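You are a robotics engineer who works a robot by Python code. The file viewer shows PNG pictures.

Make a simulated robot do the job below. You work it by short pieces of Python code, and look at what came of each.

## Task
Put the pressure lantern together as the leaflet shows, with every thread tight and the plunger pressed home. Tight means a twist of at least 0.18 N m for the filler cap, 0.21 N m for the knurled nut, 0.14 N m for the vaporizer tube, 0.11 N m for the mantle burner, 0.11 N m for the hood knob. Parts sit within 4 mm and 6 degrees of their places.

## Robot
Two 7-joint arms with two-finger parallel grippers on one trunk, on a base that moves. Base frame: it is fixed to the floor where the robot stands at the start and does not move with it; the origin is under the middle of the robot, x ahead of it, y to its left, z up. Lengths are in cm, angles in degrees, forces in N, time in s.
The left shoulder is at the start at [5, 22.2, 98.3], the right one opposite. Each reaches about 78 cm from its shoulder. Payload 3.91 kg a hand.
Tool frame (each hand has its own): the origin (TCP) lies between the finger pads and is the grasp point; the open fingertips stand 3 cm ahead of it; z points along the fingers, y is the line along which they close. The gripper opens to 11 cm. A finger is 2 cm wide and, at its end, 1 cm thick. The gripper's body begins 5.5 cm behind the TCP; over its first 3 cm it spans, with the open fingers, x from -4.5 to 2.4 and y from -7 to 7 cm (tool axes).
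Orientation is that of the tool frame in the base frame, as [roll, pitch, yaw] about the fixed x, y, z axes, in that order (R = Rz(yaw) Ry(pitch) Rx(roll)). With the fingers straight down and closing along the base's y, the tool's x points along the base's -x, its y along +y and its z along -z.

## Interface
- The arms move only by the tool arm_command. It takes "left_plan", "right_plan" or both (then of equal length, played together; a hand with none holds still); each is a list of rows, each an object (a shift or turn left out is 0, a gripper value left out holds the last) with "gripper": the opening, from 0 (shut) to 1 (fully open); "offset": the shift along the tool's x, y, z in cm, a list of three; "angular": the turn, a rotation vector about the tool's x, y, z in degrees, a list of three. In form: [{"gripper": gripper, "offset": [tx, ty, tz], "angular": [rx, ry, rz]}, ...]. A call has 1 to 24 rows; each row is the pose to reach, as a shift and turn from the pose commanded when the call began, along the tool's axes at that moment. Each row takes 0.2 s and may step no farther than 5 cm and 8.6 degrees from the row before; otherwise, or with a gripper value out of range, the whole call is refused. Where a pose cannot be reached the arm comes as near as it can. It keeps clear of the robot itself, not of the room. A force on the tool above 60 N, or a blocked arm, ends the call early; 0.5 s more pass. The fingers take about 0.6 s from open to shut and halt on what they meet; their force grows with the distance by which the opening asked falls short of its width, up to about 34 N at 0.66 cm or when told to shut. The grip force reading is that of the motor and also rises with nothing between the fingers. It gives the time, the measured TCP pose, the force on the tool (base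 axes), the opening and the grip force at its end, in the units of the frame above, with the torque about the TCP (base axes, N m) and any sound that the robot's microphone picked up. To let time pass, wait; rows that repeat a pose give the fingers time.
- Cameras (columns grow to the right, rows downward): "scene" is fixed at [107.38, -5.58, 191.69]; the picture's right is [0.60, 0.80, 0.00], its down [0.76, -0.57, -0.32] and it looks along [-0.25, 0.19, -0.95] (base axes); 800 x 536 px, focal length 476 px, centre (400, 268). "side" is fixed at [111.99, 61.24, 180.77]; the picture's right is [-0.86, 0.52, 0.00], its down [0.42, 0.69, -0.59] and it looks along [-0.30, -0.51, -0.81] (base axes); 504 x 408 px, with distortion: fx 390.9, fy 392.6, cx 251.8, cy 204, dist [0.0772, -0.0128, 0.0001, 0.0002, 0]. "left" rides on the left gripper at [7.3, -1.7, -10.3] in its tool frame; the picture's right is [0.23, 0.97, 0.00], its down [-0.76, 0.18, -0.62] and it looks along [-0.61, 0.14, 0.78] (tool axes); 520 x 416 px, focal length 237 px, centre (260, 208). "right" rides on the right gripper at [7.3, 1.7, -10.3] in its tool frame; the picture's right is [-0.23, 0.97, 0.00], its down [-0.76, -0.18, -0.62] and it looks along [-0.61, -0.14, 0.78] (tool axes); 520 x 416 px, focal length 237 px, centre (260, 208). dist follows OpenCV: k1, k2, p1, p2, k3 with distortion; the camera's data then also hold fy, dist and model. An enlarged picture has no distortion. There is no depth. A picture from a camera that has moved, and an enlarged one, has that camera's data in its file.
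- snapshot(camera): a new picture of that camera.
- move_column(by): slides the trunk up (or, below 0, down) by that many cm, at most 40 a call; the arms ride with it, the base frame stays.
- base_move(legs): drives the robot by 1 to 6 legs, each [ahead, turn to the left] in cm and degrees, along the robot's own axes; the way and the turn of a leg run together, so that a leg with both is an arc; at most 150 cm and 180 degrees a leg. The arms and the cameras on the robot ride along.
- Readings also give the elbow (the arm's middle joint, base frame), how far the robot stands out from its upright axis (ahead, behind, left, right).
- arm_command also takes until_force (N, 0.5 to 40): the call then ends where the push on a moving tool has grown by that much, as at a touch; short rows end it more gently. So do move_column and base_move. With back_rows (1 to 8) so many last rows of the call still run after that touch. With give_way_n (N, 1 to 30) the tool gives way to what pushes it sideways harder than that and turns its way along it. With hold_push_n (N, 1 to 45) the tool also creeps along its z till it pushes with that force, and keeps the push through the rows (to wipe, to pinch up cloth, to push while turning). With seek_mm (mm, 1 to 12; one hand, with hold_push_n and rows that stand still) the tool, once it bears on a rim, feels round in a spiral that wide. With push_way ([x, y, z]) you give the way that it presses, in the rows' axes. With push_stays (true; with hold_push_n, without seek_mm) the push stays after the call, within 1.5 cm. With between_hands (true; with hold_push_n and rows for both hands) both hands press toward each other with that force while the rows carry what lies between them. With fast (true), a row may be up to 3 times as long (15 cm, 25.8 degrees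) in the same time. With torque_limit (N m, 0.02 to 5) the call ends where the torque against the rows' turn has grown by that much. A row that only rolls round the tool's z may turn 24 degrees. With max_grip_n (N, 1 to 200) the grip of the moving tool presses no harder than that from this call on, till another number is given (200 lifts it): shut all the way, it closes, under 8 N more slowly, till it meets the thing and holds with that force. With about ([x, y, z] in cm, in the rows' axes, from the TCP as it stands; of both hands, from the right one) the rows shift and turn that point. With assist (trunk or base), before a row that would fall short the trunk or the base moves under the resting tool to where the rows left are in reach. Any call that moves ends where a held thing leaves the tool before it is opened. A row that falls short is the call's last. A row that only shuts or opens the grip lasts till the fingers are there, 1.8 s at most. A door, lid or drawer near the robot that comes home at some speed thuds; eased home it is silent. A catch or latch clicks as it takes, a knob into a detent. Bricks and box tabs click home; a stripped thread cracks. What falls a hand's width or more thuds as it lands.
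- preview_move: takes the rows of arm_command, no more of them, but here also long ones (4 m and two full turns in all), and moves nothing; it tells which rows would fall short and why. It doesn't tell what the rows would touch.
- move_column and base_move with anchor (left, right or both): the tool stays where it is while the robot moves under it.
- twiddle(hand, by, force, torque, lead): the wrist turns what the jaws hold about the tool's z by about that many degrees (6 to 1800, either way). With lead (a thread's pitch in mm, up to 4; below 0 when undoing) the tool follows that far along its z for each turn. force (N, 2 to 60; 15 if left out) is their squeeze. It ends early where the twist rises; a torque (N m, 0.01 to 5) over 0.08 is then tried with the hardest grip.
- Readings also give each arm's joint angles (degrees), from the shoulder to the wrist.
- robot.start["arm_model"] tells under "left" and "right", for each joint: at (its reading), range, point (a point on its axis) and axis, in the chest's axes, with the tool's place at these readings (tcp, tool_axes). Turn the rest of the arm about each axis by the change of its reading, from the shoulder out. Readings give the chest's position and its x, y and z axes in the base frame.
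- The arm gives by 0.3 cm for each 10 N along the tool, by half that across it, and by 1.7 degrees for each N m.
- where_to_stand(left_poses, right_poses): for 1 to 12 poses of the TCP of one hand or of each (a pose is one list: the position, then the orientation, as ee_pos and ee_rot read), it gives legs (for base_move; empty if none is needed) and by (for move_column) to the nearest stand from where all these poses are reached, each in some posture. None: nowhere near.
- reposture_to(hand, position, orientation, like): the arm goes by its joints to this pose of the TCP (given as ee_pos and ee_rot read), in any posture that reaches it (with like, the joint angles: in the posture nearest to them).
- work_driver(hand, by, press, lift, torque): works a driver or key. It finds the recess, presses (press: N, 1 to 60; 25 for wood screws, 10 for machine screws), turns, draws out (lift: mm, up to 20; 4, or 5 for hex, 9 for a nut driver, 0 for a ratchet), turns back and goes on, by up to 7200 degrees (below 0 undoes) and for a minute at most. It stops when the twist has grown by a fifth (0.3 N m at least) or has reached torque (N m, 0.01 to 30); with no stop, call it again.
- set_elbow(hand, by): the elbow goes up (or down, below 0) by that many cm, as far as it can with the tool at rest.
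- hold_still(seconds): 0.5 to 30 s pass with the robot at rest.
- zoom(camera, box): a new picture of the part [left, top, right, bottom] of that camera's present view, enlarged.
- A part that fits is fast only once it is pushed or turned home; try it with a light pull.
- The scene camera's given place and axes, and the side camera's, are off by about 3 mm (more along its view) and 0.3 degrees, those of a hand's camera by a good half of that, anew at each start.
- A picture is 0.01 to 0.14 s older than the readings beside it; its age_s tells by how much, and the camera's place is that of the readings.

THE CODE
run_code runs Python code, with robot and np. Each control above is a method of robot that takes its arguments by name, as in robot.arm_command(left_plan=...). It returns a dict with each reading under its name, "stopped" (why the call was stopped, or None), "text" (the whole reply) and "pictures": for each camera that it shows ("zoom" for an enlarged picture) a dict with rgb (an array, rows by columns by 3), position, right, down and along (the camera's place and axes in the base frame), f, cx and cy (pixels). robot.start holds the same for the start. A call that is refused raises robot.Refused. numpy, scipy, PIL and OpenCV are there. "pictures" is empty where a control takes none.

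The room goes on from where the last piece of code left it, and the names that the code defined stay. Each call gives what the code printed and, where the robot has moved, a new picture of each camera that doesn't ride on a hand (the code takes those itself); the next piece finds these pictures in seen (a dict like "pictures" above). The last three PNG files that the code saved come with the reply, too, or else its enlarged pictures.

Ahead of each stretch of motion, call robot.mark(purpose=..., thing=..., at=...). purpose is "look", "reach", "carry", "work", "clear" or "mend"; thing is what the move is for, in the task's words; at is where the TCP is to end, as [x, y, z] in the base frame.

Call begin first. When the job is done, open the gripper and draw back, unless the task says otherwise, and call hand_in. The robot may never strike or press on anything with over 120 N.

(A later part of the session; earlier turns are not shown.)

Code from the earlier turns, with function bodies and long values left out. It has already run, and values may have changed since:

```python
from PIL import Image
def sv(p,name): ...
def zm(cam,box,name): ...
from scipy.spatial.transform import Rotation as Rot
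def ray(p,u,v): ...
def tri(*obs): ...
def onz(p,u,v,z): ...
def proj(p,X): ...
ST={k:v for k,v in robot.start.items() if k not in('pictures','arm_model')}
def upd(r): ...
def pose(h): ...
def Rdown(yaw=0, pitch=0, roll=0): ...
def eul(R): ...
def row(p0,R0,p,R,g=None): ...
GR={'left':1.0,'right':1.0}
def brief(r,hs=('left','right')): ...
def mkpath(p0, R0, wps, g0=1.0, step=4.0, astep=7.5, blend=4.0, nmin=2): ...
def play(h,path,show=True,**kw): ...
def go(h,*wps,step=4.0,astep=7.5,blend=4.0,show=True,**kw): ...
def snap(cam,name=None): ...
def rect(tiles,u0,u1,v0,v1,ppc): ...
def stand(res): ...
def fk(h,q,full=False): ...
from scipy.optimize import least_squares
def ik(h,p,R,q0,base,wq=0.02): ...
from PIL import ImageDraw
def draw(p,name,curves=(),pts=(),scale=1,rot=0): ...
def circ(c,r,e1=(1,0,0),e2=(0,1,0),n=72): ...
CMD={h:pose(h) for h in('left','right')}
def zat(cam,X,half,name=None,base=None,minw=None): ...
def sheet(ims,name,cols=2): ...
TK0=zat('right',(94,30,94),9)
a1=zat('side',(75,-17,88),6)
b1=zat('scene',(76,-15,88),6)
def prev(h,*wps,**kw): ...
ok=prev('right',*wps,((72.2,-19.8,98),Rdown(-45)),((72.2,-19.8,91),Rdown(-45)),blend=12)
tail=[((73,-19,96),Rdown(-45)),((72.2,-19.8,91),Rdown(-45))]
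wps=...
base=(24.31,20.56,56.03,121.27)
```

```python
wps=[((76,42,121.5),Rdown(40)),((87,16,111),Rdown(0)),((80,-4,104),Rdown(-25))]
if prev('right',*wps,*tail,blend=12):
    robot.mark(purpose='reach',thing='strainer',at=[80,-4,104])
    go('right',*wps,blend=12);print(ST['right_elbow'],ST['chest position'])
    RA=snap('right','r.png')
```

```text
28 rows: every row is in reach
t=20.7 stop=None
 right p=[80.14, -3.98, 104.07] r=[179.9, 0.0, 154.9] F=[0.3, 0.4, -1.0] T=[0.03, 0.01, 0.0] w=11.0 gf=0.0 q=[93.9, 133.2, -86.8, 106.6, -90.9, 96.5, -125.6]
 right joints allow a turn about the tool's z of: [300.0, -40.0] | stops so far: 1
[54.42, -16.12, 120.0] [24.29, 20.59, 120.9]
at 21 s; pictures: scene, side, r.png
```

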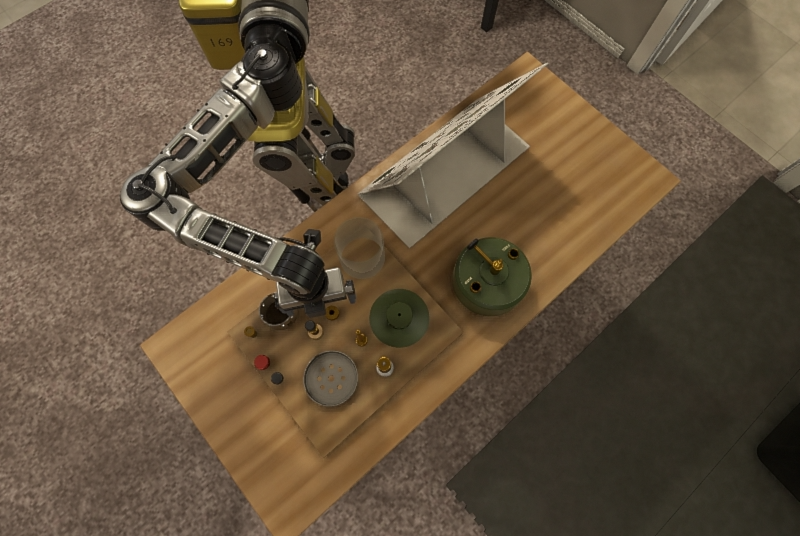

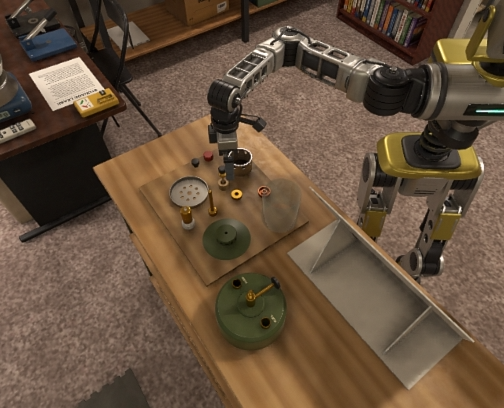

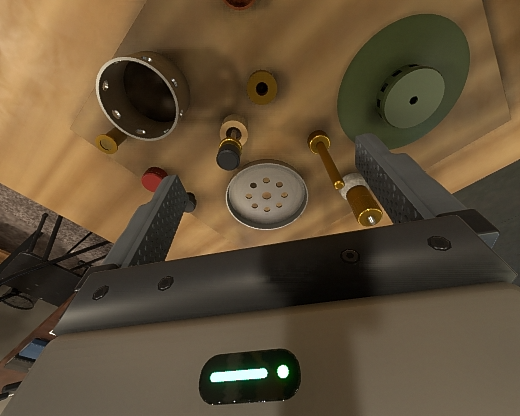

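```python
from scipy.ndimage import map_coordinates,gaussian_filter
PARTS={'strainer':(72.2,-19.8,88),'cap':(78.6,-21.5,87),'knob':(83.7,-20.7,87),'collar':(71.85,-12.5,89),'plunger':(80.3,-8.45,91),'nut':(78.7,-3.2,86.5),'plate':(90.5,-11.5,86.5),'tube':(87.7,-1.5,91),'burner':(95.7,-.9,91),'hood':(88.6,8.4,88)}
HALF={'collar':5,'plate':5,'hood':6,'tube':4,'plunger':4,'burner':4}
ZA={k:zat('right',v,HALF.get(k,2.5),base=RA) for k,v in PARTS.items()}
FT={'r':robot.zoom(camera='right',box=[330,115,417,184])['pictures']['zoom'],'l':robot.zoom(camera='right',box=[125,160,212,229])['pictures']['zoom']}
FTpose=pose('right')
sheet(list(ZA.values())+list(FT.values()),'z1.png',3)
def edges(p,c,r,w=6,arc=None,n=90,sign=0,ax=None):
    if '_g' not in p: p['_g']=gaussian_filter(p['rgb'].astype(np.float32),(1,1,0))
    a0=np.arctan2(p['position'][1]-c[1],p['position'][0]-c[0])
    a=np.linspace(0,2*np.pi,n,endpoint=False) if arc is None else np.concatenate([np.radians(np.linspace(u,v,max(5,int(n*(v-u)/360)))) for u,v in (arc if isinstance(arc,list) else [arc])])
    a=a+a0
    e=np.stack([np.cos(a),np.sin(a),0*a],1);tg=np.stack([-np.sin(a),np.cos(a),0*a],1)
    X=np.array(c)+r*e;uv=proj(p,X);t=proj(p,X+0.01*tg)-uv;t/=np.linalg.norm(t,axis=1)[:,None]
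    nr=np.stack([t[:,1],-t[:,0]],1);nr*=np.sign(((proj(p,X+0.01*e)-uv)*nr).sum(1))[:,None]
    s=np.arange(-w,w+.01,.25);out=[]
    H,W=p['rgb'].shape[:2]
    for k in range(len(a)):
        pts=uv[k]+s[:,None]*nr[k]
        if pts.min()<1 or pts[:,0].max()>W-2 or pts[:,1].max()>H-2: continue
        pr=np.stack([map_coordinates(p['_g'][...,ch],[pts[:,1],pts[:,0]],order=1) for ch in range(3)],1)
        gr=np.gradient(gaussian_filter(pr,(2,0)),axis=0)
        g=np.linalg.norm(gr,axis=1) if sign==0 else sign*gr.sum(1)
        i=np.argmax(g*np.exp(-(s/(1.3*w))**2))
        while 0<i<len(s)-1 and (g[i+1]>g[i] or g[i-1]>g[i]): i+=1 if g[i+1]>g[i] else -1
        if 0<i<len(s)-1 and g[i]>0.35: out.append(pts[i]+0.5)
    return np.array(out).reshape(-1,2)
def rays(p,uv):
    d=np.array(p['along'])+((uv[:,0]-p['cx'])/p['f'])[:,None]*np.array(p['right'])+((uv[:,1]-p['cy'])/p['f'])[:,None]*np.array(p['down'])
    return np.array(p['position'],float),d
def cres(p,uv,x):
    o,d=rays(p,uv);X=o+d*((x[2]-o[2])/d[:,2])[:,None]
    return np.hypot(X[:,0]-x[0],X[:,1]-x[1])-x[3]
def fitc(ps,c,r,free='xyzr',ws=(10,5,3),arc=None,sign=0,quiet=False,name=''):
    if isinstance(ps,dict): ps=[ps]
    x=np.array([*c,r],float);idx=[i for i,k in enumerate('xyzr') if k in free]
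    arcs=arc if isinstance(arc,dict) else {i:arc for i in range(len(ps))}
    for w in ws:
        E=[edges(p,x[:3],x[3],w,arcs.get(i),sign=sign) for i,p in enumerate(ps)]
        def f(v):
            y=x.copy();y[idx]=v;return np.concatenate([cres(p,e,y) for p,e in zip(ps,E)])
        s=least_squares(f,x[idx],loss='cauchy',f_scale=0.015);x[idx]=s.x
    if not quiet: print(name,'x %.3f y %.3f z %.3f r %.3f'%tuple(x),'n',[len(e) for e in E],'med %.3f'%np.median(abs(s.fun)))
    fitc.E=E
    return x
def ov(p,xs,scale=1,E=None):
    im=Image.fromarray(p['rgb'])
    if scale!=1: im=im.resize((int(im.width*scale),int(im.height*scale)),Image.BICUBIC)
    d=ImageDraw.Draw(im);cols=['cyan','magenta','lime','red','blue','yellow','white']
    for i,x in enumerate(xs):
        uv=proj(p,circ(x[:3],x[3],n=60))*scale-0.5
        for k in range(0,60,2): d.line([tuple(uv[k]),tuple(uv[k+1])],fill=cols[i%7])
        u,v=proj(p,x[:3])*scale-0.5;d.line([(u-3,v),(u+3,v)],fill=cols[i%7]);d.line([(u,v-3),(u,v+3)],fill=cols[i%7])
    if E is not None:
        for u,v in E*scale-0.5: d.point((u,v),fill='red')
    return im
```

```text
at 21 s; pictures: z1.png
```

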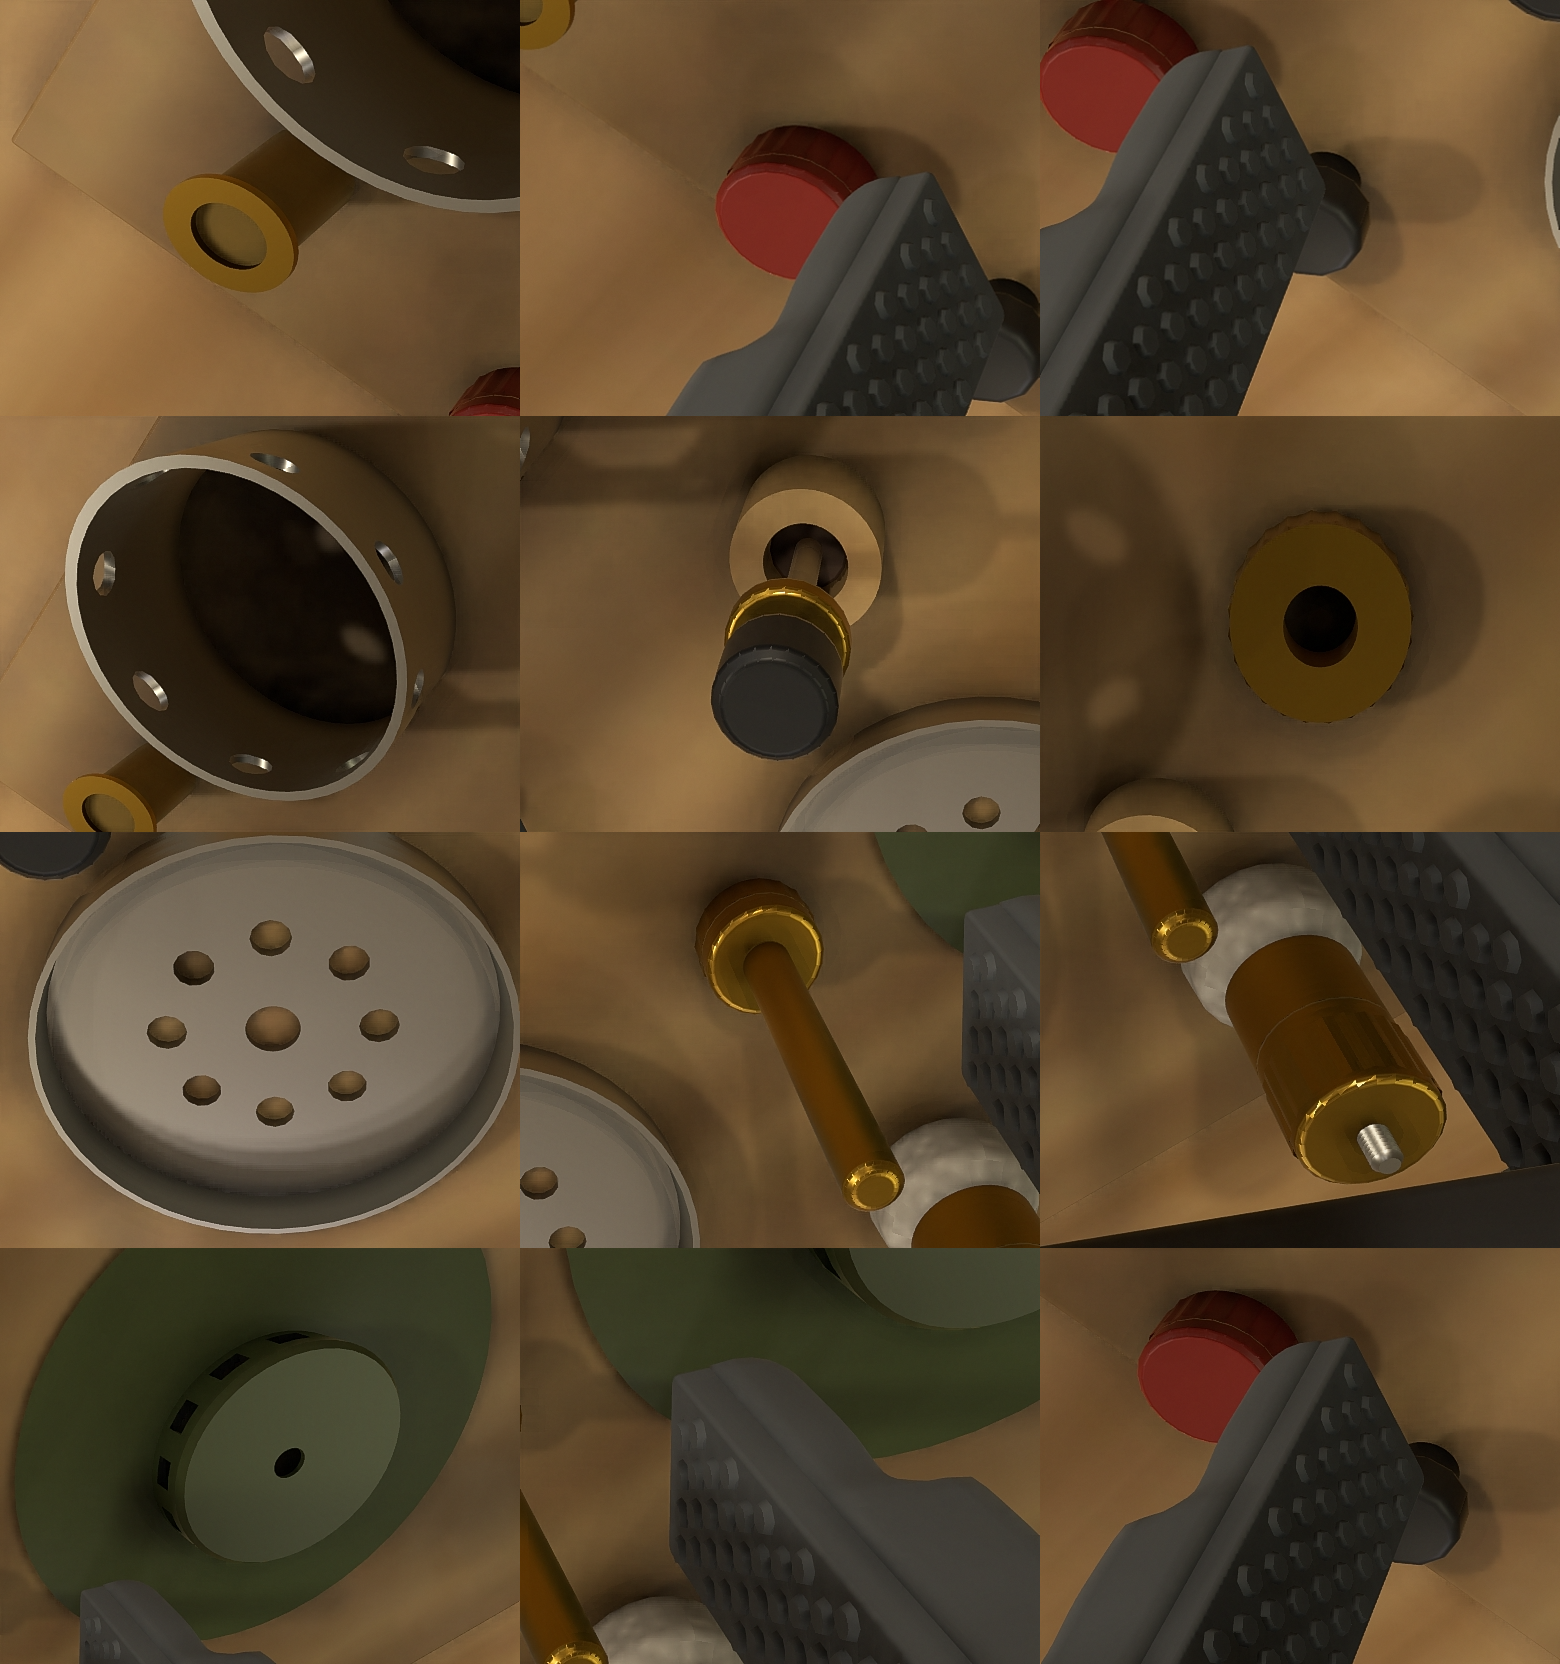

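```python
robot.mark(purpose='reach',thing='strainer',at=[72.2,-19.8,97.5])
go('right',((73,-18,101),Rdown(-42),0.5),((72.2,-19.8,97.5),Rdown(-45),0.42));print(ST['right_elbow'],ST['chest position'])
RB=snap('right','r.png')
ZB={k:zat('right',v,HALF.get(k,2.5),base=RB) for k,v in PARTS.items() if k not in('hood',)}
sheet(list(ZB.values()),'z1.png',3)
```

```text
t=23.8 stop=None
 right p=[72.51, -19.83, 97.71] r=[-179.7, -0.1, 135.1] F=[0.3, -0.1, -0.2] T=[0.0, 0.04, -0.01] w=4.63 gf=0.1 q=[53.6, 144.4, -110.0, 95.7, -56.8, 50.0, -145.7]
 right joints allow a turn about the tool's z of: [360.0, -30.0] | stops so far: 1
[50.84, -13.92, 134.42] [24.34, 20.45, 121.35]
at 24 s; pictures: scene, side, r.png, z1.png
```

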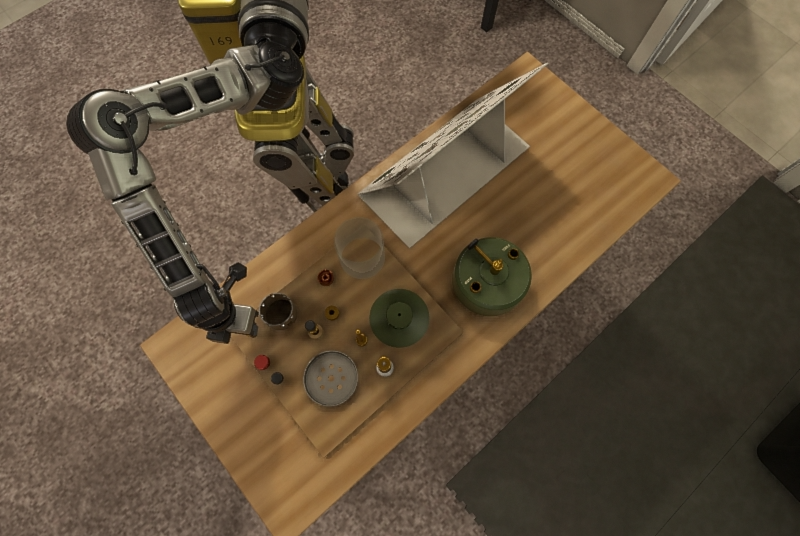

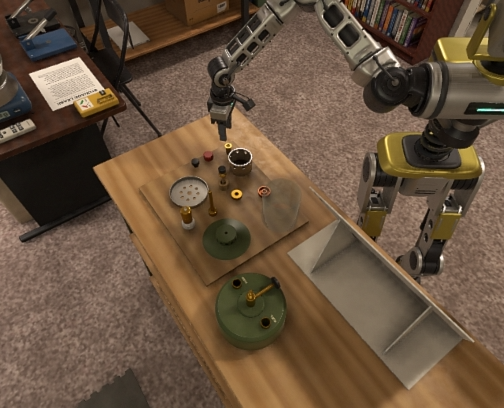

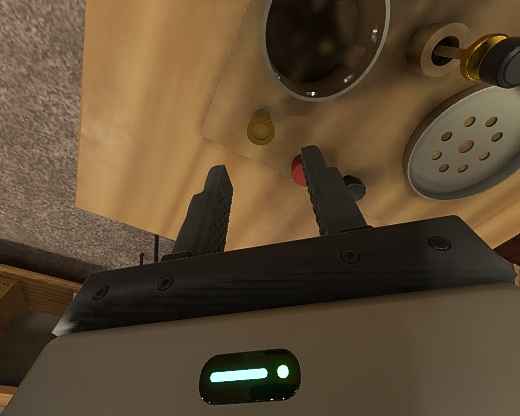

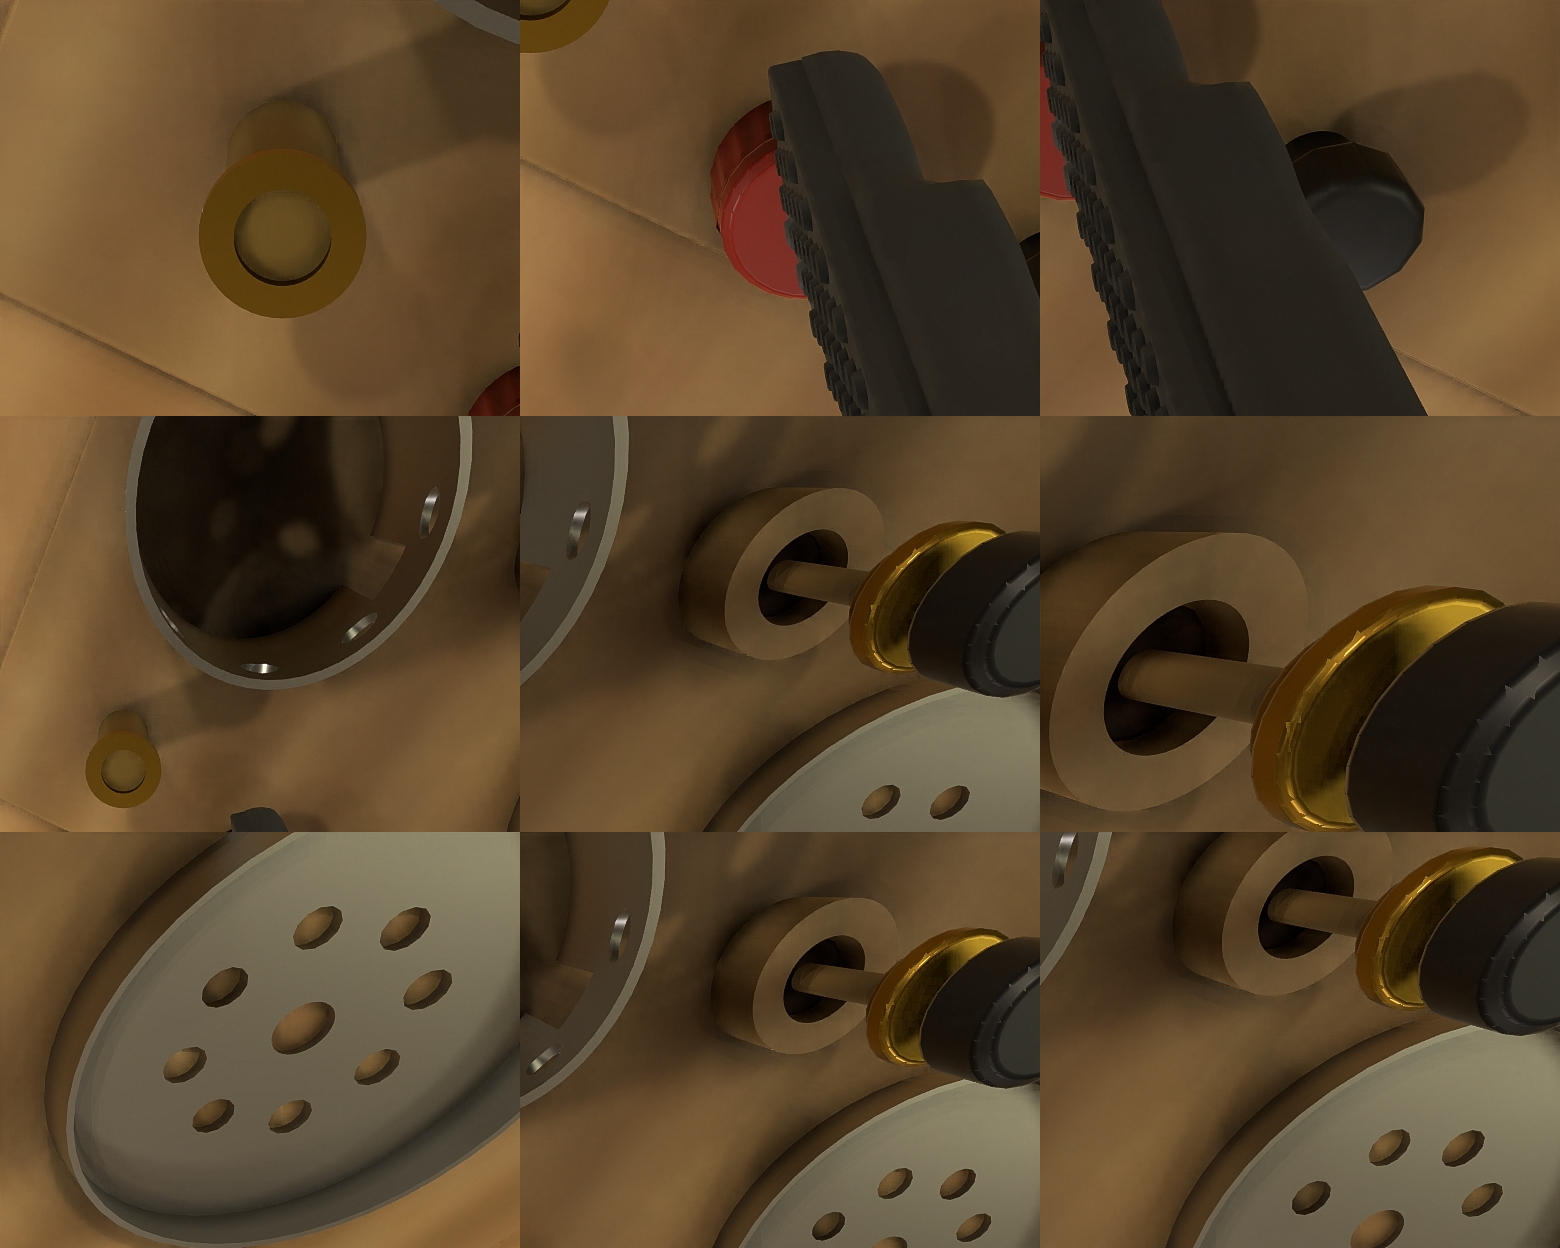

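```python
print('strainer',tri((ZA['strainer'],229,235),(ZB['strainer'],282.5,236)))
c=tri((ZA['strainer'],229,235),(ZB['strainer'],282.5,236))[0]
si=fitc([ZA['strainer'],ZB['strainer']],c,0.6,name='strainer inner')
so=fitc([ZA['strainer'],ZB['strainer']],si[:3],1.03,arc=(90,270),name='strainer outer',ws=(6,4,3))
c=tri((ZA['plate'],273,196),(ZB['plate'],303,195))[0]
ph=fitc([ZA['plate'],ZB['plate']],c,0.6,name='plate hole',ws=(4,3))
pr=fitc([ZA['plate'],ZB['plate']],ph[:3]+[0,0,1.1],4.9,name='plate rim',ws=(14,6,3))
co=fitc([ZA['collar'],ZB['collar']],(71.9,-12.5,90.8),2.95,name='collar inner',sign=1,ws=(14,8,4))
co2=fitc([ZA['collar'],ZB['collar']],co[:3],co[3]+.2,name='collar outer',sign=-1,ws=(6,4))
sheet([ov(ZA['strainer'],[si,so]),ov(ZB['strainer'],[si,so]),ov(ZA['plate'],[ph,pr]),ov(ZB['plate'],[ph,pr]),ov(ZA['collar'],[co,co2]),ov(ZB['collar'],[co,co2])],'z1.png',3)
def camR(p): return np.array([p['right'],p['down'],p['along']],float).T
Rm=np.array([[-0.2290,0.9734,0],[-0.7606,-0.1790,-0.6240],[-0.6075,-0.1429,0.7814]]).T
for p,ps in [(RA,FTpose),(RB,pose('right'))]:
    print(ps[1].inv().apply(p['position']-ps[0]),(ps[1].inv().as_matrix()@camR(p)).T.round(4).tolist())
```

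```text
strainer (array([ 72.3 , -19.39,  89.76]), array([0.05, 0.05]))
strainer inner x 72.374 y -19.466 z 89.691 r 0.648 n [68, 90] med 0.004
strainer outer x 72.281 y -19.433 z 89.717 r 1.103 n [45, 25] med 0.005
plate hole x 90.584 y -11.138 z 86.315 r 0.671 n [90, 90] med 0.008
plate rim x 90.427 y -11.015 z 87.440 r 4.971 n [88, 40] med 0.026
collar inner x 71.884 y -12.528 z 91.114 r 2.999 n [41, 41] med 0.030
collar outer x 71.860 y -12.498 z 91.116 r 3.245 n [36, 34] med 0.028
[  7.31   1.57 -10.25] [[-0.2256, 0.9742, 0.0023], [-0.7609, -0.1749, -0.6249], [-0.6084, -0.1427, 0.7808]]
[  7.15   1.68 -10.32] [[-0.2258, 0.9742, -0.0022], [-0.7616, -0.178, -0.6231], [-0.6075, -0.139, 0.7821]]
at 24 s; pictures: z1.png
```

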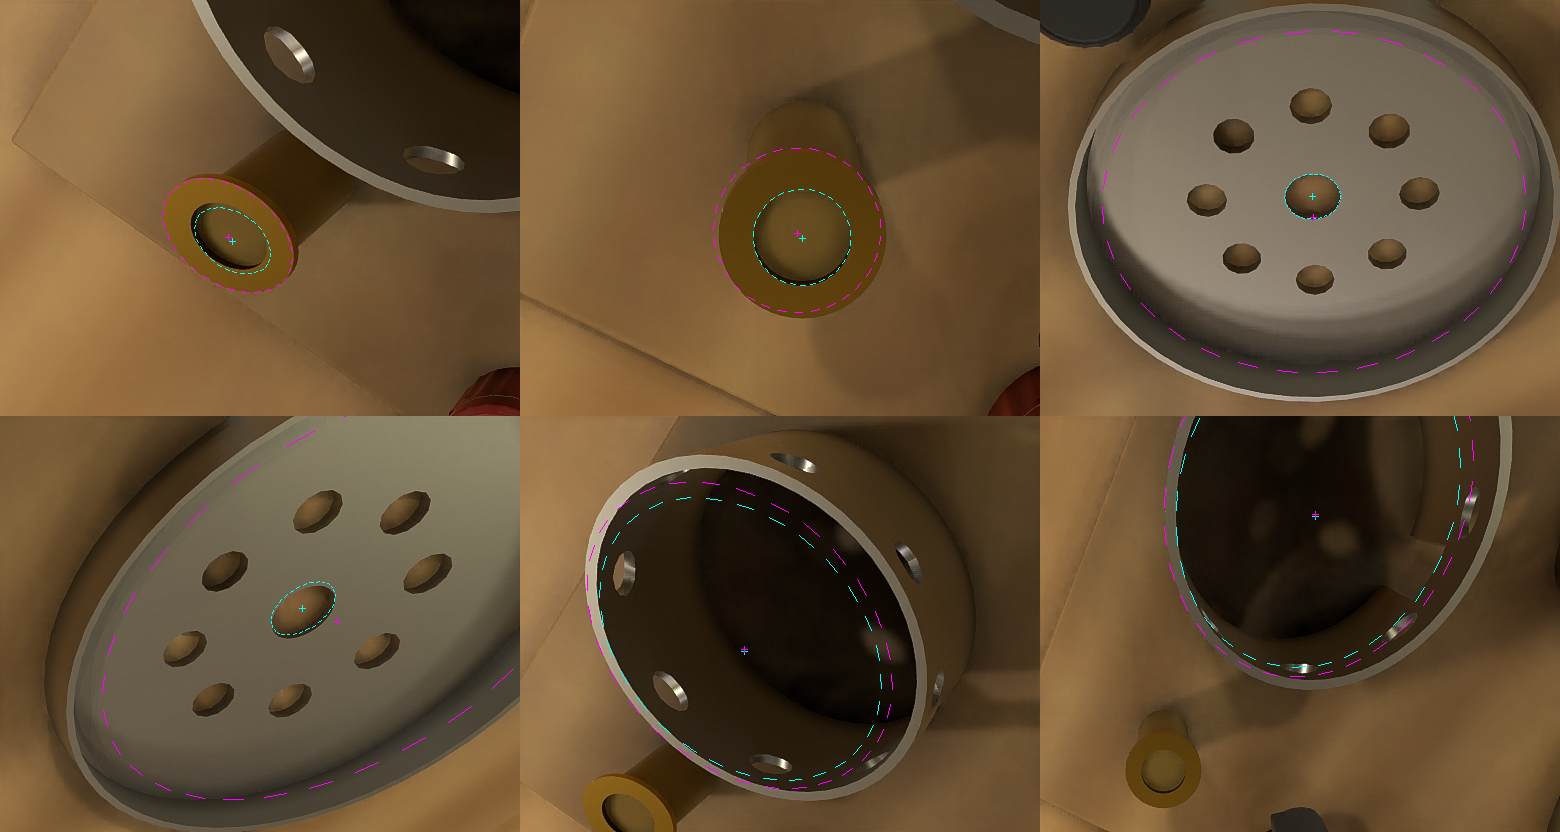

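```python
for nm,Z,P in [('A',ZA,RA),('B',ZB,RB)]:
    for k,p in [('snap',P)]+list(Z.items()):
        print(nm,k,p['position'].tolist(),p['along'].tolist(),p['right'].tolist(),p['f'],p['cx'],p['cy'])
q=snap('right');print(q['position'].tolist(),q['along'].tolist())
print(ST['right_ee_pos'],ST['right_ee_rot'])
```

```text
A snap [74.18, 0.53, 114.32] [0.491, -0.3861, -0.781] [0.6176, 0.7865, -0.0006] 237.0 260.0 208.0
A strainer [74.18, 0.53, 114.32] [0.491, -0.3861, -0.781] [0.6176, 0.7865, -0.0006] 1408.4 1142.5 612.1
A cap [74.18, 0.53, 114.32] [0.491, -0.3861, -0.781] [0.6176, 0.7865, -0.0006] 1428.8 911.1 373.8
A knob [74.18, 0.53, 114.32] [0.491, -0.3861, -0.781] [0.6176, 0.7865, -0.0006] 1428.8 712.2 247.2
A collar [74.18, 0.53, 114.32] [0.491, -0.3861, -0.781] [0.6176, 0.7865, -0.0006] 978.0 742.9 662.0
A plunger [74.18, 0.53, 114.32] [0.491, -0.3861, -0.781] [0.6176, 0.7865, -0.0006] 1280.4 427.5 545.7
A nut [74.18, 0.53, 114.32] [0.491, -0.3861, -0.781] [0.6176, 0.7865, -0.0006] 1416.5 269.0 922.3
A plate [74.18, 0.53, 114.32] [0.491, -0.3861, -0.781] [0.6176, 0.7865, -0.0006] 1416.5 233.1 270.8
A tube [74.18, 0.53, 114.32] [0.491, -0.3861, -0.781] [0.6176, 0.7865, -0.0006] 1325.1 -89.5 482.0
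A burner [74.18, 0.53, 114.32] [0.491, -0.3861, -0.781] [0.6176, 0.7865, -0.0006] 1416.5 -328.7 240.9
A hood [74.18, 0.53, 114.32] [0.491, -0.3861, -0.781] [0.6176, 0.7865, -0.0006] 849.9 -261.8 600.7
B snap [68.68, -13.57, 108.03] [0.3283, -0.5292, -0.7824] [0.8476, 0.5307, -0.0033] 237.0 260.0 208.0
B strainer [68.68, -13.57, 108.03] [0.3283, -0.5292, -0.7824] [0.8476, 0.5307, -0.0033] 1408.4 277.8 689.4
B cap [68.68, -13.57, 108.03] [0.3283, -0.5292, -0.7824] [0.8476, 0.5307, -0.0033] 1416.5 6.0 426.2
B knob [68.68, -13.57, 108.03] [0.3283, -0.5292, -0.7824] [0.8476, 0.5307, -0.0033] 1408.4 -245.1 326.9
B collar [68.68, -13.57, 108.03] [0.3283, -0.5292, -0.7824] [0.8476, 0.5307, -0.0033] 638.5 121.2 560.4
B plunger [68.68, -13.57, 108.03] [0.3283, -0.5292, -0.7824] [0.8476, 0.5307, -0.0033] 751.4 -304.4 659.5
B nut [68.68, -13.57, 108.03] [0.3283, -0.5292, -0.7824] [0.8476, 0.5307, -0.0033] 1217.1 -815.3 1068.2
B plate [68.68, -13.57, 108.03] [0.3283, -0.5292, -0.7824] [0.8476, 0.5307, -0.0033] 955.3 -528.1 443.8
B tube [68.68, -13.57, 108.03] [0.3283, -0.5292, -0.7824] [0.8476, 0.5307, -0.0033] 684.6 -231.1 600.9
B burner [68.68, -13.57, 108.03] [0.3283, -0.5292, -0.7824] [0.8476, 0.5307, -0.0033] 805.5 -363.7 609.0
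[68.68, -13.57, 108.03] [0.3283, -0.5292, -0.7824]
[72.51, -19.83, 97.71] [-179.7, -0.1, 135.1]
at 24 s; pictures: none, as the robot has not moved
```

```python
FT2={'r':robot.zoom(camera='right',box=[275,130,362,199])['pictures']['zoom'],'l':robot.zoom(camera='right',box=[175,150,262,219])['pictures']['zoom']}
def up(p,s=1.5,gain=2.2):
    a=(255*np.clip(p['rgb']/255.*gain,0,1)**0.8).astype(np.uint8)
    return Image.fromarray(a).resize((int(a.shape[1]*s),int(a.shape[0]*s)),Image.BICUBIC)
sheet([up(FT['l']),up(FT['r']),up(FT2['l']),up(FT2['r'])],'z1.png',2)
```

```text
at 24 s; pictures: z1.png
```

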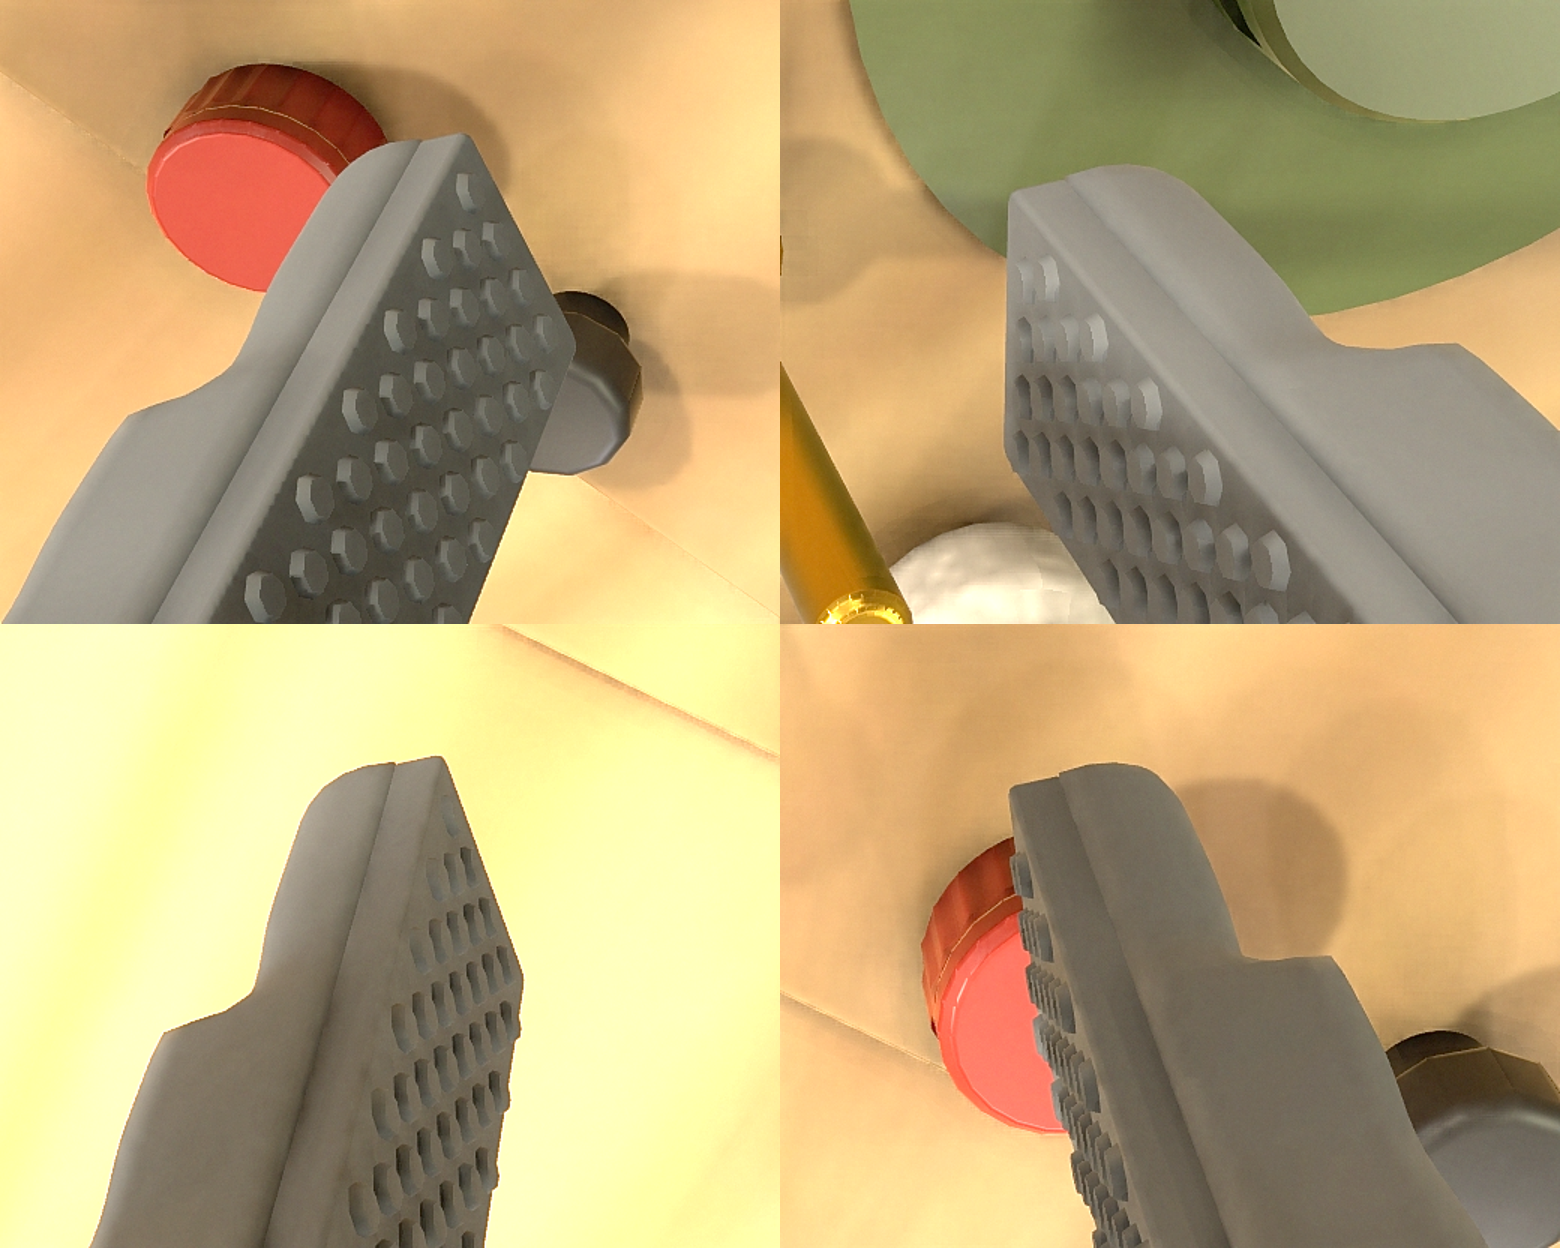

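```python
al=np.array([-7.3,-1.7,9.37]);al/=np.linalg.norm(al)
rt=np.array([-0.2275,0.9738,0]);al=np.array([-0.6080,-0.1420,0.7812]);al/=np.linalg.norm(al);rt-=al*(rt@al);rt/=np.linalg.norm(rt)
RM=np.array([rt,np.cross(al,rt),al]).T;print(RM.T.round(4).tolist())
CM0=np.array([7.3,1.7,-10.3]);CM=CM0.copy()
def tp(p,cm=None):
    q=dict(p);q.update(position=CM if cm is None else cm,right=RM[:,0],down=RM[:,1],along=RM[:,2]);return q
obs=[(FT['l'],-1,11.0,1,467,133),(FT['l'],-1,11.0,-1,577,348),(FT['r'],1,11.0,1,229,192),(FT['r'],1,11.0,-1,224,460),(FT2['l'],-1,4.63,1,442,132),(FT2['l'],-1,4.63,-1,524,356),(FT2['r'],1,4.63,1,229,164)]
def f(v):
    return np.concatenate([proj(tp(p,v[:3]),(sx*v[3],sy*(w/2+v[4]),3.0))-np.array([u,vv])/1.5 for p,sy,w,sx,u,vv in obs])
s=least_squares(f,[7.3,1.7,-10.3,1,0]);print(s.x.round(3).tolist(),s.fun)
sB=fitc(ZB['strainer'],so[:3],1.1,free='xyz',arc=(60,300),name='B outer');sB2=fitc(ZB['strainer'],sB[:3],0.65,free='xyr',name='B inner')
sA=fitc(ZA['strainer'],so[:3],1.1,free='xyz',arc=(100,260),name='A outer')
sheet([ov(ZB['strainer'],[sB,sB2],1.5)],'z1.png',1)
```

```text
[[-0.2275, 0.9738, -0.0], [-0.7607, -0.1777, -0.6243], [-0.608, -0.142, 0.7812]]
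[7.393, 1.408, -10.255, 0.98, 0.069] [-0.23 -0.47  0.79 -0.8   0.27  0.77  0.29 -1.35 -0.61 -0.34  0.17  1.87 -0.59  0.28]
B outer x 72.331 y -19.395 z 89.909 r 1.100 n [60] med 0.002
B inner x 72.333 y -19.397 z 89.909 r 0.641 n [90] med 0.001
A outer x 72.298 y -19.180 z 90.013 r 1.100 n [40] med 0.002
at 24 s; pictures: z1.png
```

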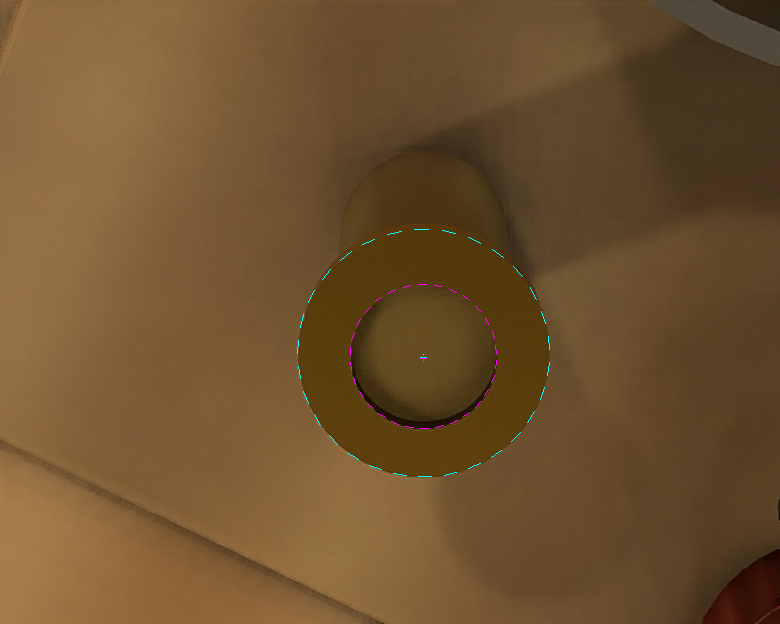

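```python
CM=s.x[:3].copy()
def fix(p):
    if 'pos0' not in p: p['pos0']=np.array(p['position'],float)
    Rt=Rot.from_matrix(camR(p)@RM.T);p['Rt']=Rt;p['tcp']=p['pos0']-Rt.apply(CM0);p['position']=p['tcp']+Rt.apply(CM);return p
for p in [RA,RB,TK0,*ZA.values(),*ZB.values()]: fix(p)
_snap=snap;_zat=zat
def snap(cam,name=None):
    p=_snap(cam,name);return fix(p) if cam=='right' else p
def zat(cam,X,half,name=None,base=None,minw=None):
    p=_zat(cam,X,half,name,base,minw);return fix(p) if cam=='right' else p
def intool(p,X): return p['Rt'].inv().apply(np.array(X[:3])-p['tcp'])
c,e=tri((ZA['strainer'],229,235),(ZB['strainer'],282.5,236));print(c,e)
sA=fitc(ZA['strainer'],c,1.1,free='xyr',arc=(100,260),name='A');sB=fitc(ZB['strainer'],c,1.1,free='xyr',arc=(60,300),name='B')
sA=fitc(ZA['strainer'],c,1.1,free='xyz',arc=(100,260),name='A');sB=fitc(ZB['strainer'],c,1.1,free='xyz',arc=(60,300),name='B')
print(RB['tcp'],eul(RB['Rt']),intool(RB,sB))
c,e=tri((ZA['plate'],273,196),(ZB['plate'],303,195));print(c,e)
pr=fitc([ZA['plate'],ZB['plate']],c+[0,0,1.1],5.5,name='plate rim outer',ws=(10,6,3),sign=-1)
co=fitc([ZA['collar'],ZB['collar']],(72,-12.2,91.2),3.25,name='collar inner',sign=1,ws=(20,12,8,4))
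co2=fitc([ZA['collar'],ZB['collar']],co[:3],co[3]+.25,name='collar outer',sign=-1,ws=(6,4))
sb=fitc(ZB['strainer'],(sB[0],sB[1],86),0.85,free='zr',arc=(-75,75),ws=(10,6,4),name='strainer foot')
sheet([ov(ZA['plate'],[pr]),ov(ZB['plate'],[pr]),ov(ZA['collar'],[co,co2]),ov(ZB['collar'],[co,co2]),ov(ZB['strainer'],[sB,sb])],'z1.png',3)
```

```text
[ 72.06 -19.54  89.76] [0. 0.]
A x 72.075 y -19.574 z 89.760 r 1.110 n [40] med 0.002
B x 72.081 y -19.571 z 89.760 r 1.106 n [60] med 0.002
A x 72.091 y -19.400 z 89.976 r 1.100 n [40] med 0.002
B x 72.060 y -19.538 z 89.865 r 1.100 n [60] med 0.002
[ 72.62 -19.92  97.71] [-179.84   -0.16  135.2 ] [ 0.65 -0.1   7.85]
[ 90.31 -11.32  86.31] [0.01 0.01]
plate rim outer x 90.265 y -11.313 z 87.715 r 5.620 n [70, 21] med 0.032
collar inner x 71.840 y -12.356 z 91.063 r 3.405 n [90, 57] med 0.005
collar outer x 71.840 y -12.350 z 91.073 r 3.637 n [90, 57] med 0.006
strainer foot x 72.060 y -19.538 z 85.724 r 0.737 n [34] med 0.015
at 24 s; pictures: z1.png
```

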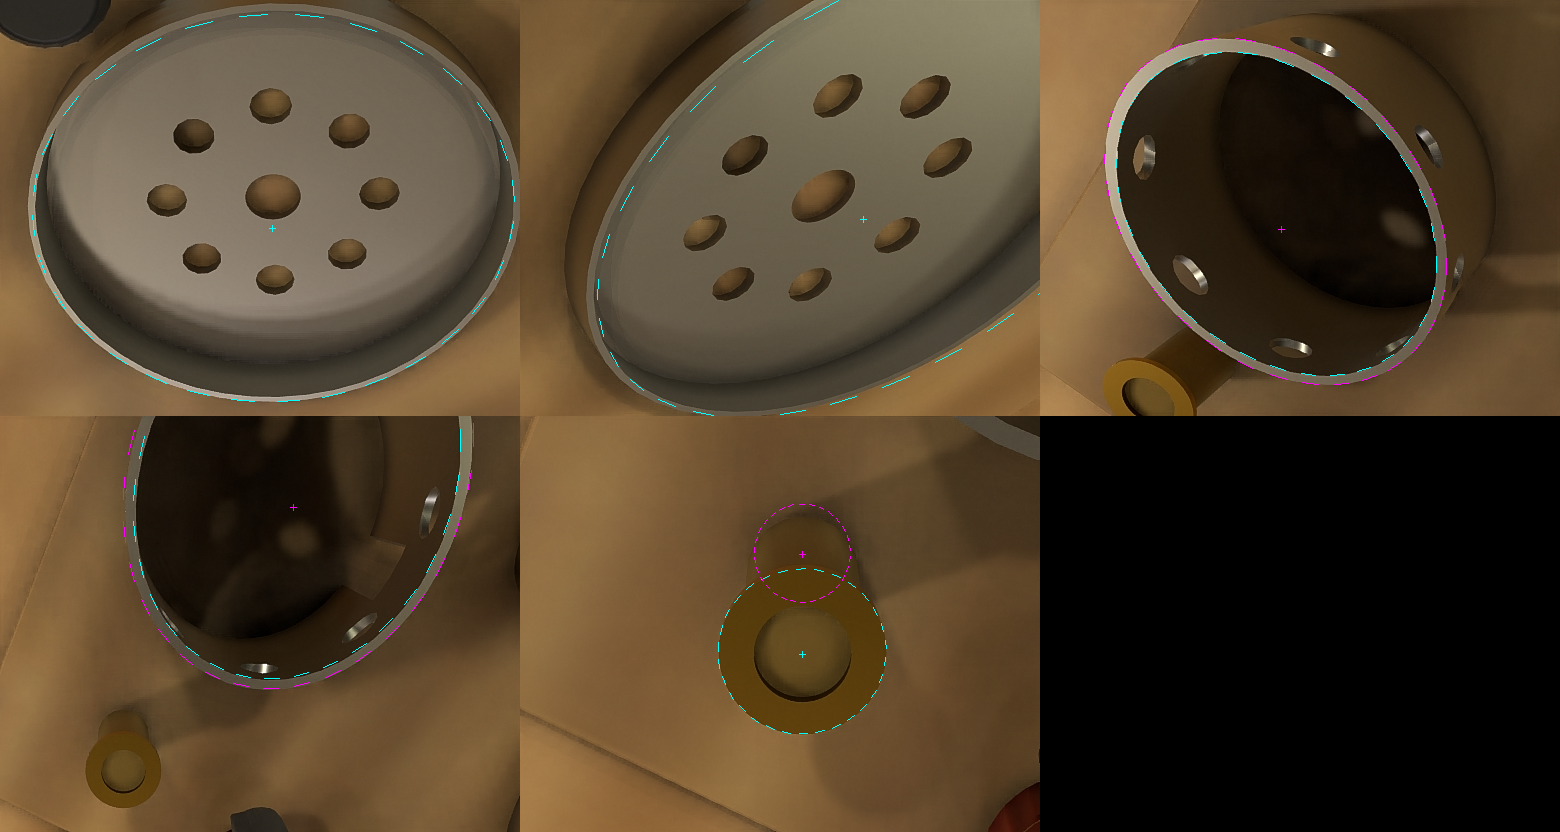

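```python
def sync():
    p=snap('right');CMD['right']=(p['tcp'].copy(),p['Rt']);return p
def hold(h,g,n=1,show=True,**kw):
    r=upd(robot.arm_command(**{h+'_plan':[{'gripper':g}]*n},**kw));GR[h]=g
    if show: brief(r,(h,))
    return r
sync()
robot.mark(purpose='reach',thing='strainer',at=[72.07,-19.56,92.2])
go('right',((72.07,-19.56,95),Rdown(-45),0.36),((72.07,-19.56,92.2),Rdown(-45),0.32),step=2.5,blend=2)
p=sync();print(p['tcp'],eul(p['Rt']))
q=zat('right',sB[:3],2.5,base=p)
x=fitc(q,sB[:3],0.641,free='xyz',name='inner');print(intool(q,x))
sheet([ov(q,[x],1.5)],'z1.png',1)
```

```text
t=25.0 stop=None
 right p=[71.85, -19.51, 92.41] r=[179.7, 0.5, 134.9] F=[-1.0, 1.6, 11.9] T=[0.25, -0.15, 0.02] w=3.6 gf=0.5 q=[57.9, 139.5, -118.4, 95.1, -59.8, 41.8, -143.5]
 right joints allow a turn about the tool's z of: [360.0, -30.0] | stops so far: 1
[ 71.88 -19.59  92.46] [179.8    0.43 134.99]
numpy/_core/fromnumeric.py:3860: RuntimeWarning: Mean of empty slice.
  return _methods._mean(a, axis=axis, dtype=dtype,
numpy/_core/_methods.py:144: RuntimeWarning: invalid value encountered in scalar divide
  ret = ret.dtype.type(ret / rcount)
inner x 67.928 y -12.811 z 102.664 r 0.641 n [0] med nan
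[  7.51   2.04 -10.25]
at 25 s; pictures: scene, side, z1.png
```

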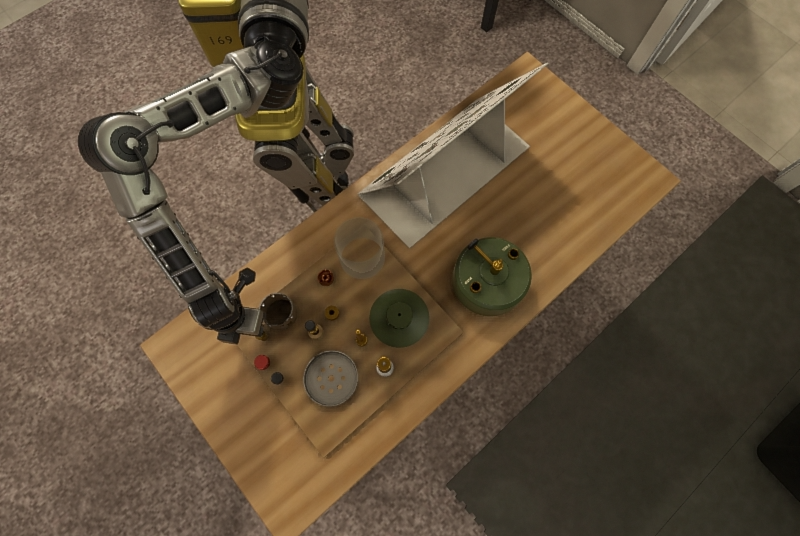

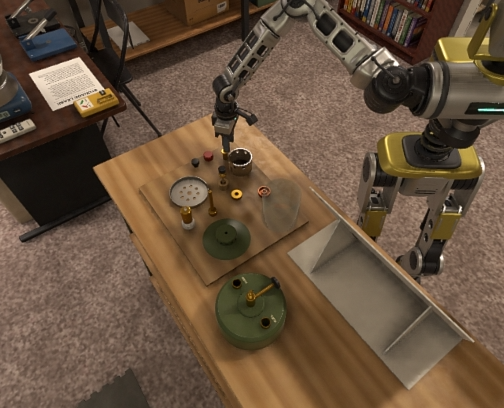

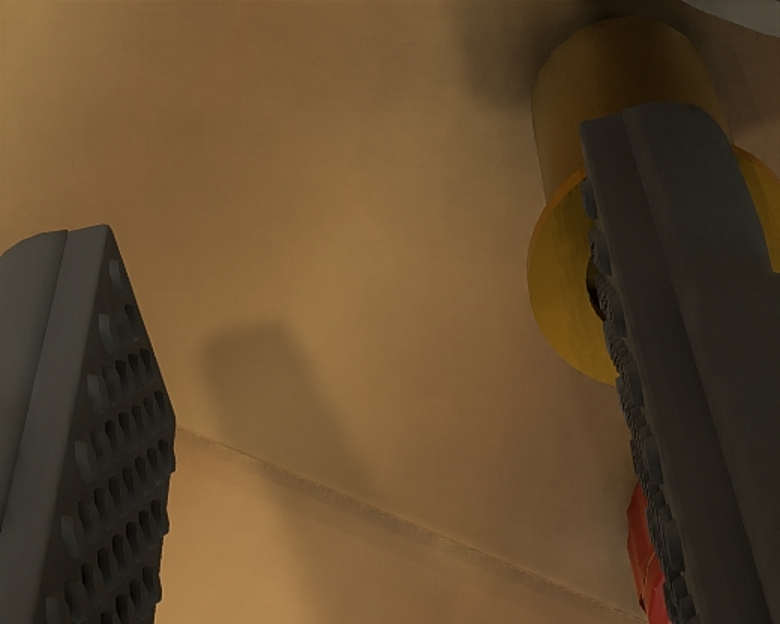

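```python
p=snap('right')
col=fitc(zat('right',co[:3],5,base=p),co[:3],co[3],free='xy',ws=(20,10,4),name='collar now')
im=ov(p,[sB,co,co2,[*c,0.67]],2)
s1=zat('side',(72,-19.5,89),5);s2=zat('scene',(72,-19.5,89),5)
im.save('z1.png')
sheet([ov(s1,[sB,co]),ov(a1,[sB,co]),ov(s2,[sB,co]),ov(b1,[sB,co])],'z2.png',2)
print(ST['text'])
```

```text
collar now x 71.595 y -12.418 z 91.063 r 3.405 n [61] med 0.021
time: 25.0
left_ee_pos: [18.99, 72.18, 138.78]
left_ee_rot: [-179.8, 50.0, -108.9]
left_wrist_force: [-0.2, 0.1, 0.2]
left_ft_torque: [0.01, 0.01, -0.02]
left_gripper_width: 10.98
left_grip_force: 0.1
left_joint angles: [155.9, 64.0, -103.5, 109.5, -90.6, 97.1, -126.1]
left_elbow: [-9.2, 56.95, 134.69]
right_ee_pos: [71.85, -19.51, 92.41]
right_ee_rot: [179.7, 0.5, 134.9]
right_wrist_force: [-1.0, 1.6, 11.9]
right_ft_torque: [0.25, -0.15, 0.02]
right_gripper_width: 3.6
right_grip_force: 0.5
right_joint angles: [57.9, 139.5, -118.4, 95.1, -59.8, 41.8, -143.5]
right_elbow: [52.03, -14.63, 132.12]
right joints allow a turn about the tool's z of: [360.0, -30.0]
trunk travel left (down, up): [-45.5, 2.7]
robot x, y, heading: [24.04, 20.6, 56.5]
stands out: [44.5, 29.3, 54.9, 66.7]
chest position: [24.24, 20.58, 121.31]
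chest axes: [[0.5585, 0.8295, -0.0002], [-0.8295, 0.5585, -0.0016], [-0.0013, 0.001, 1.0]]
stops so far: 1
at 25 s; pictures: z1.png, z2.png
```

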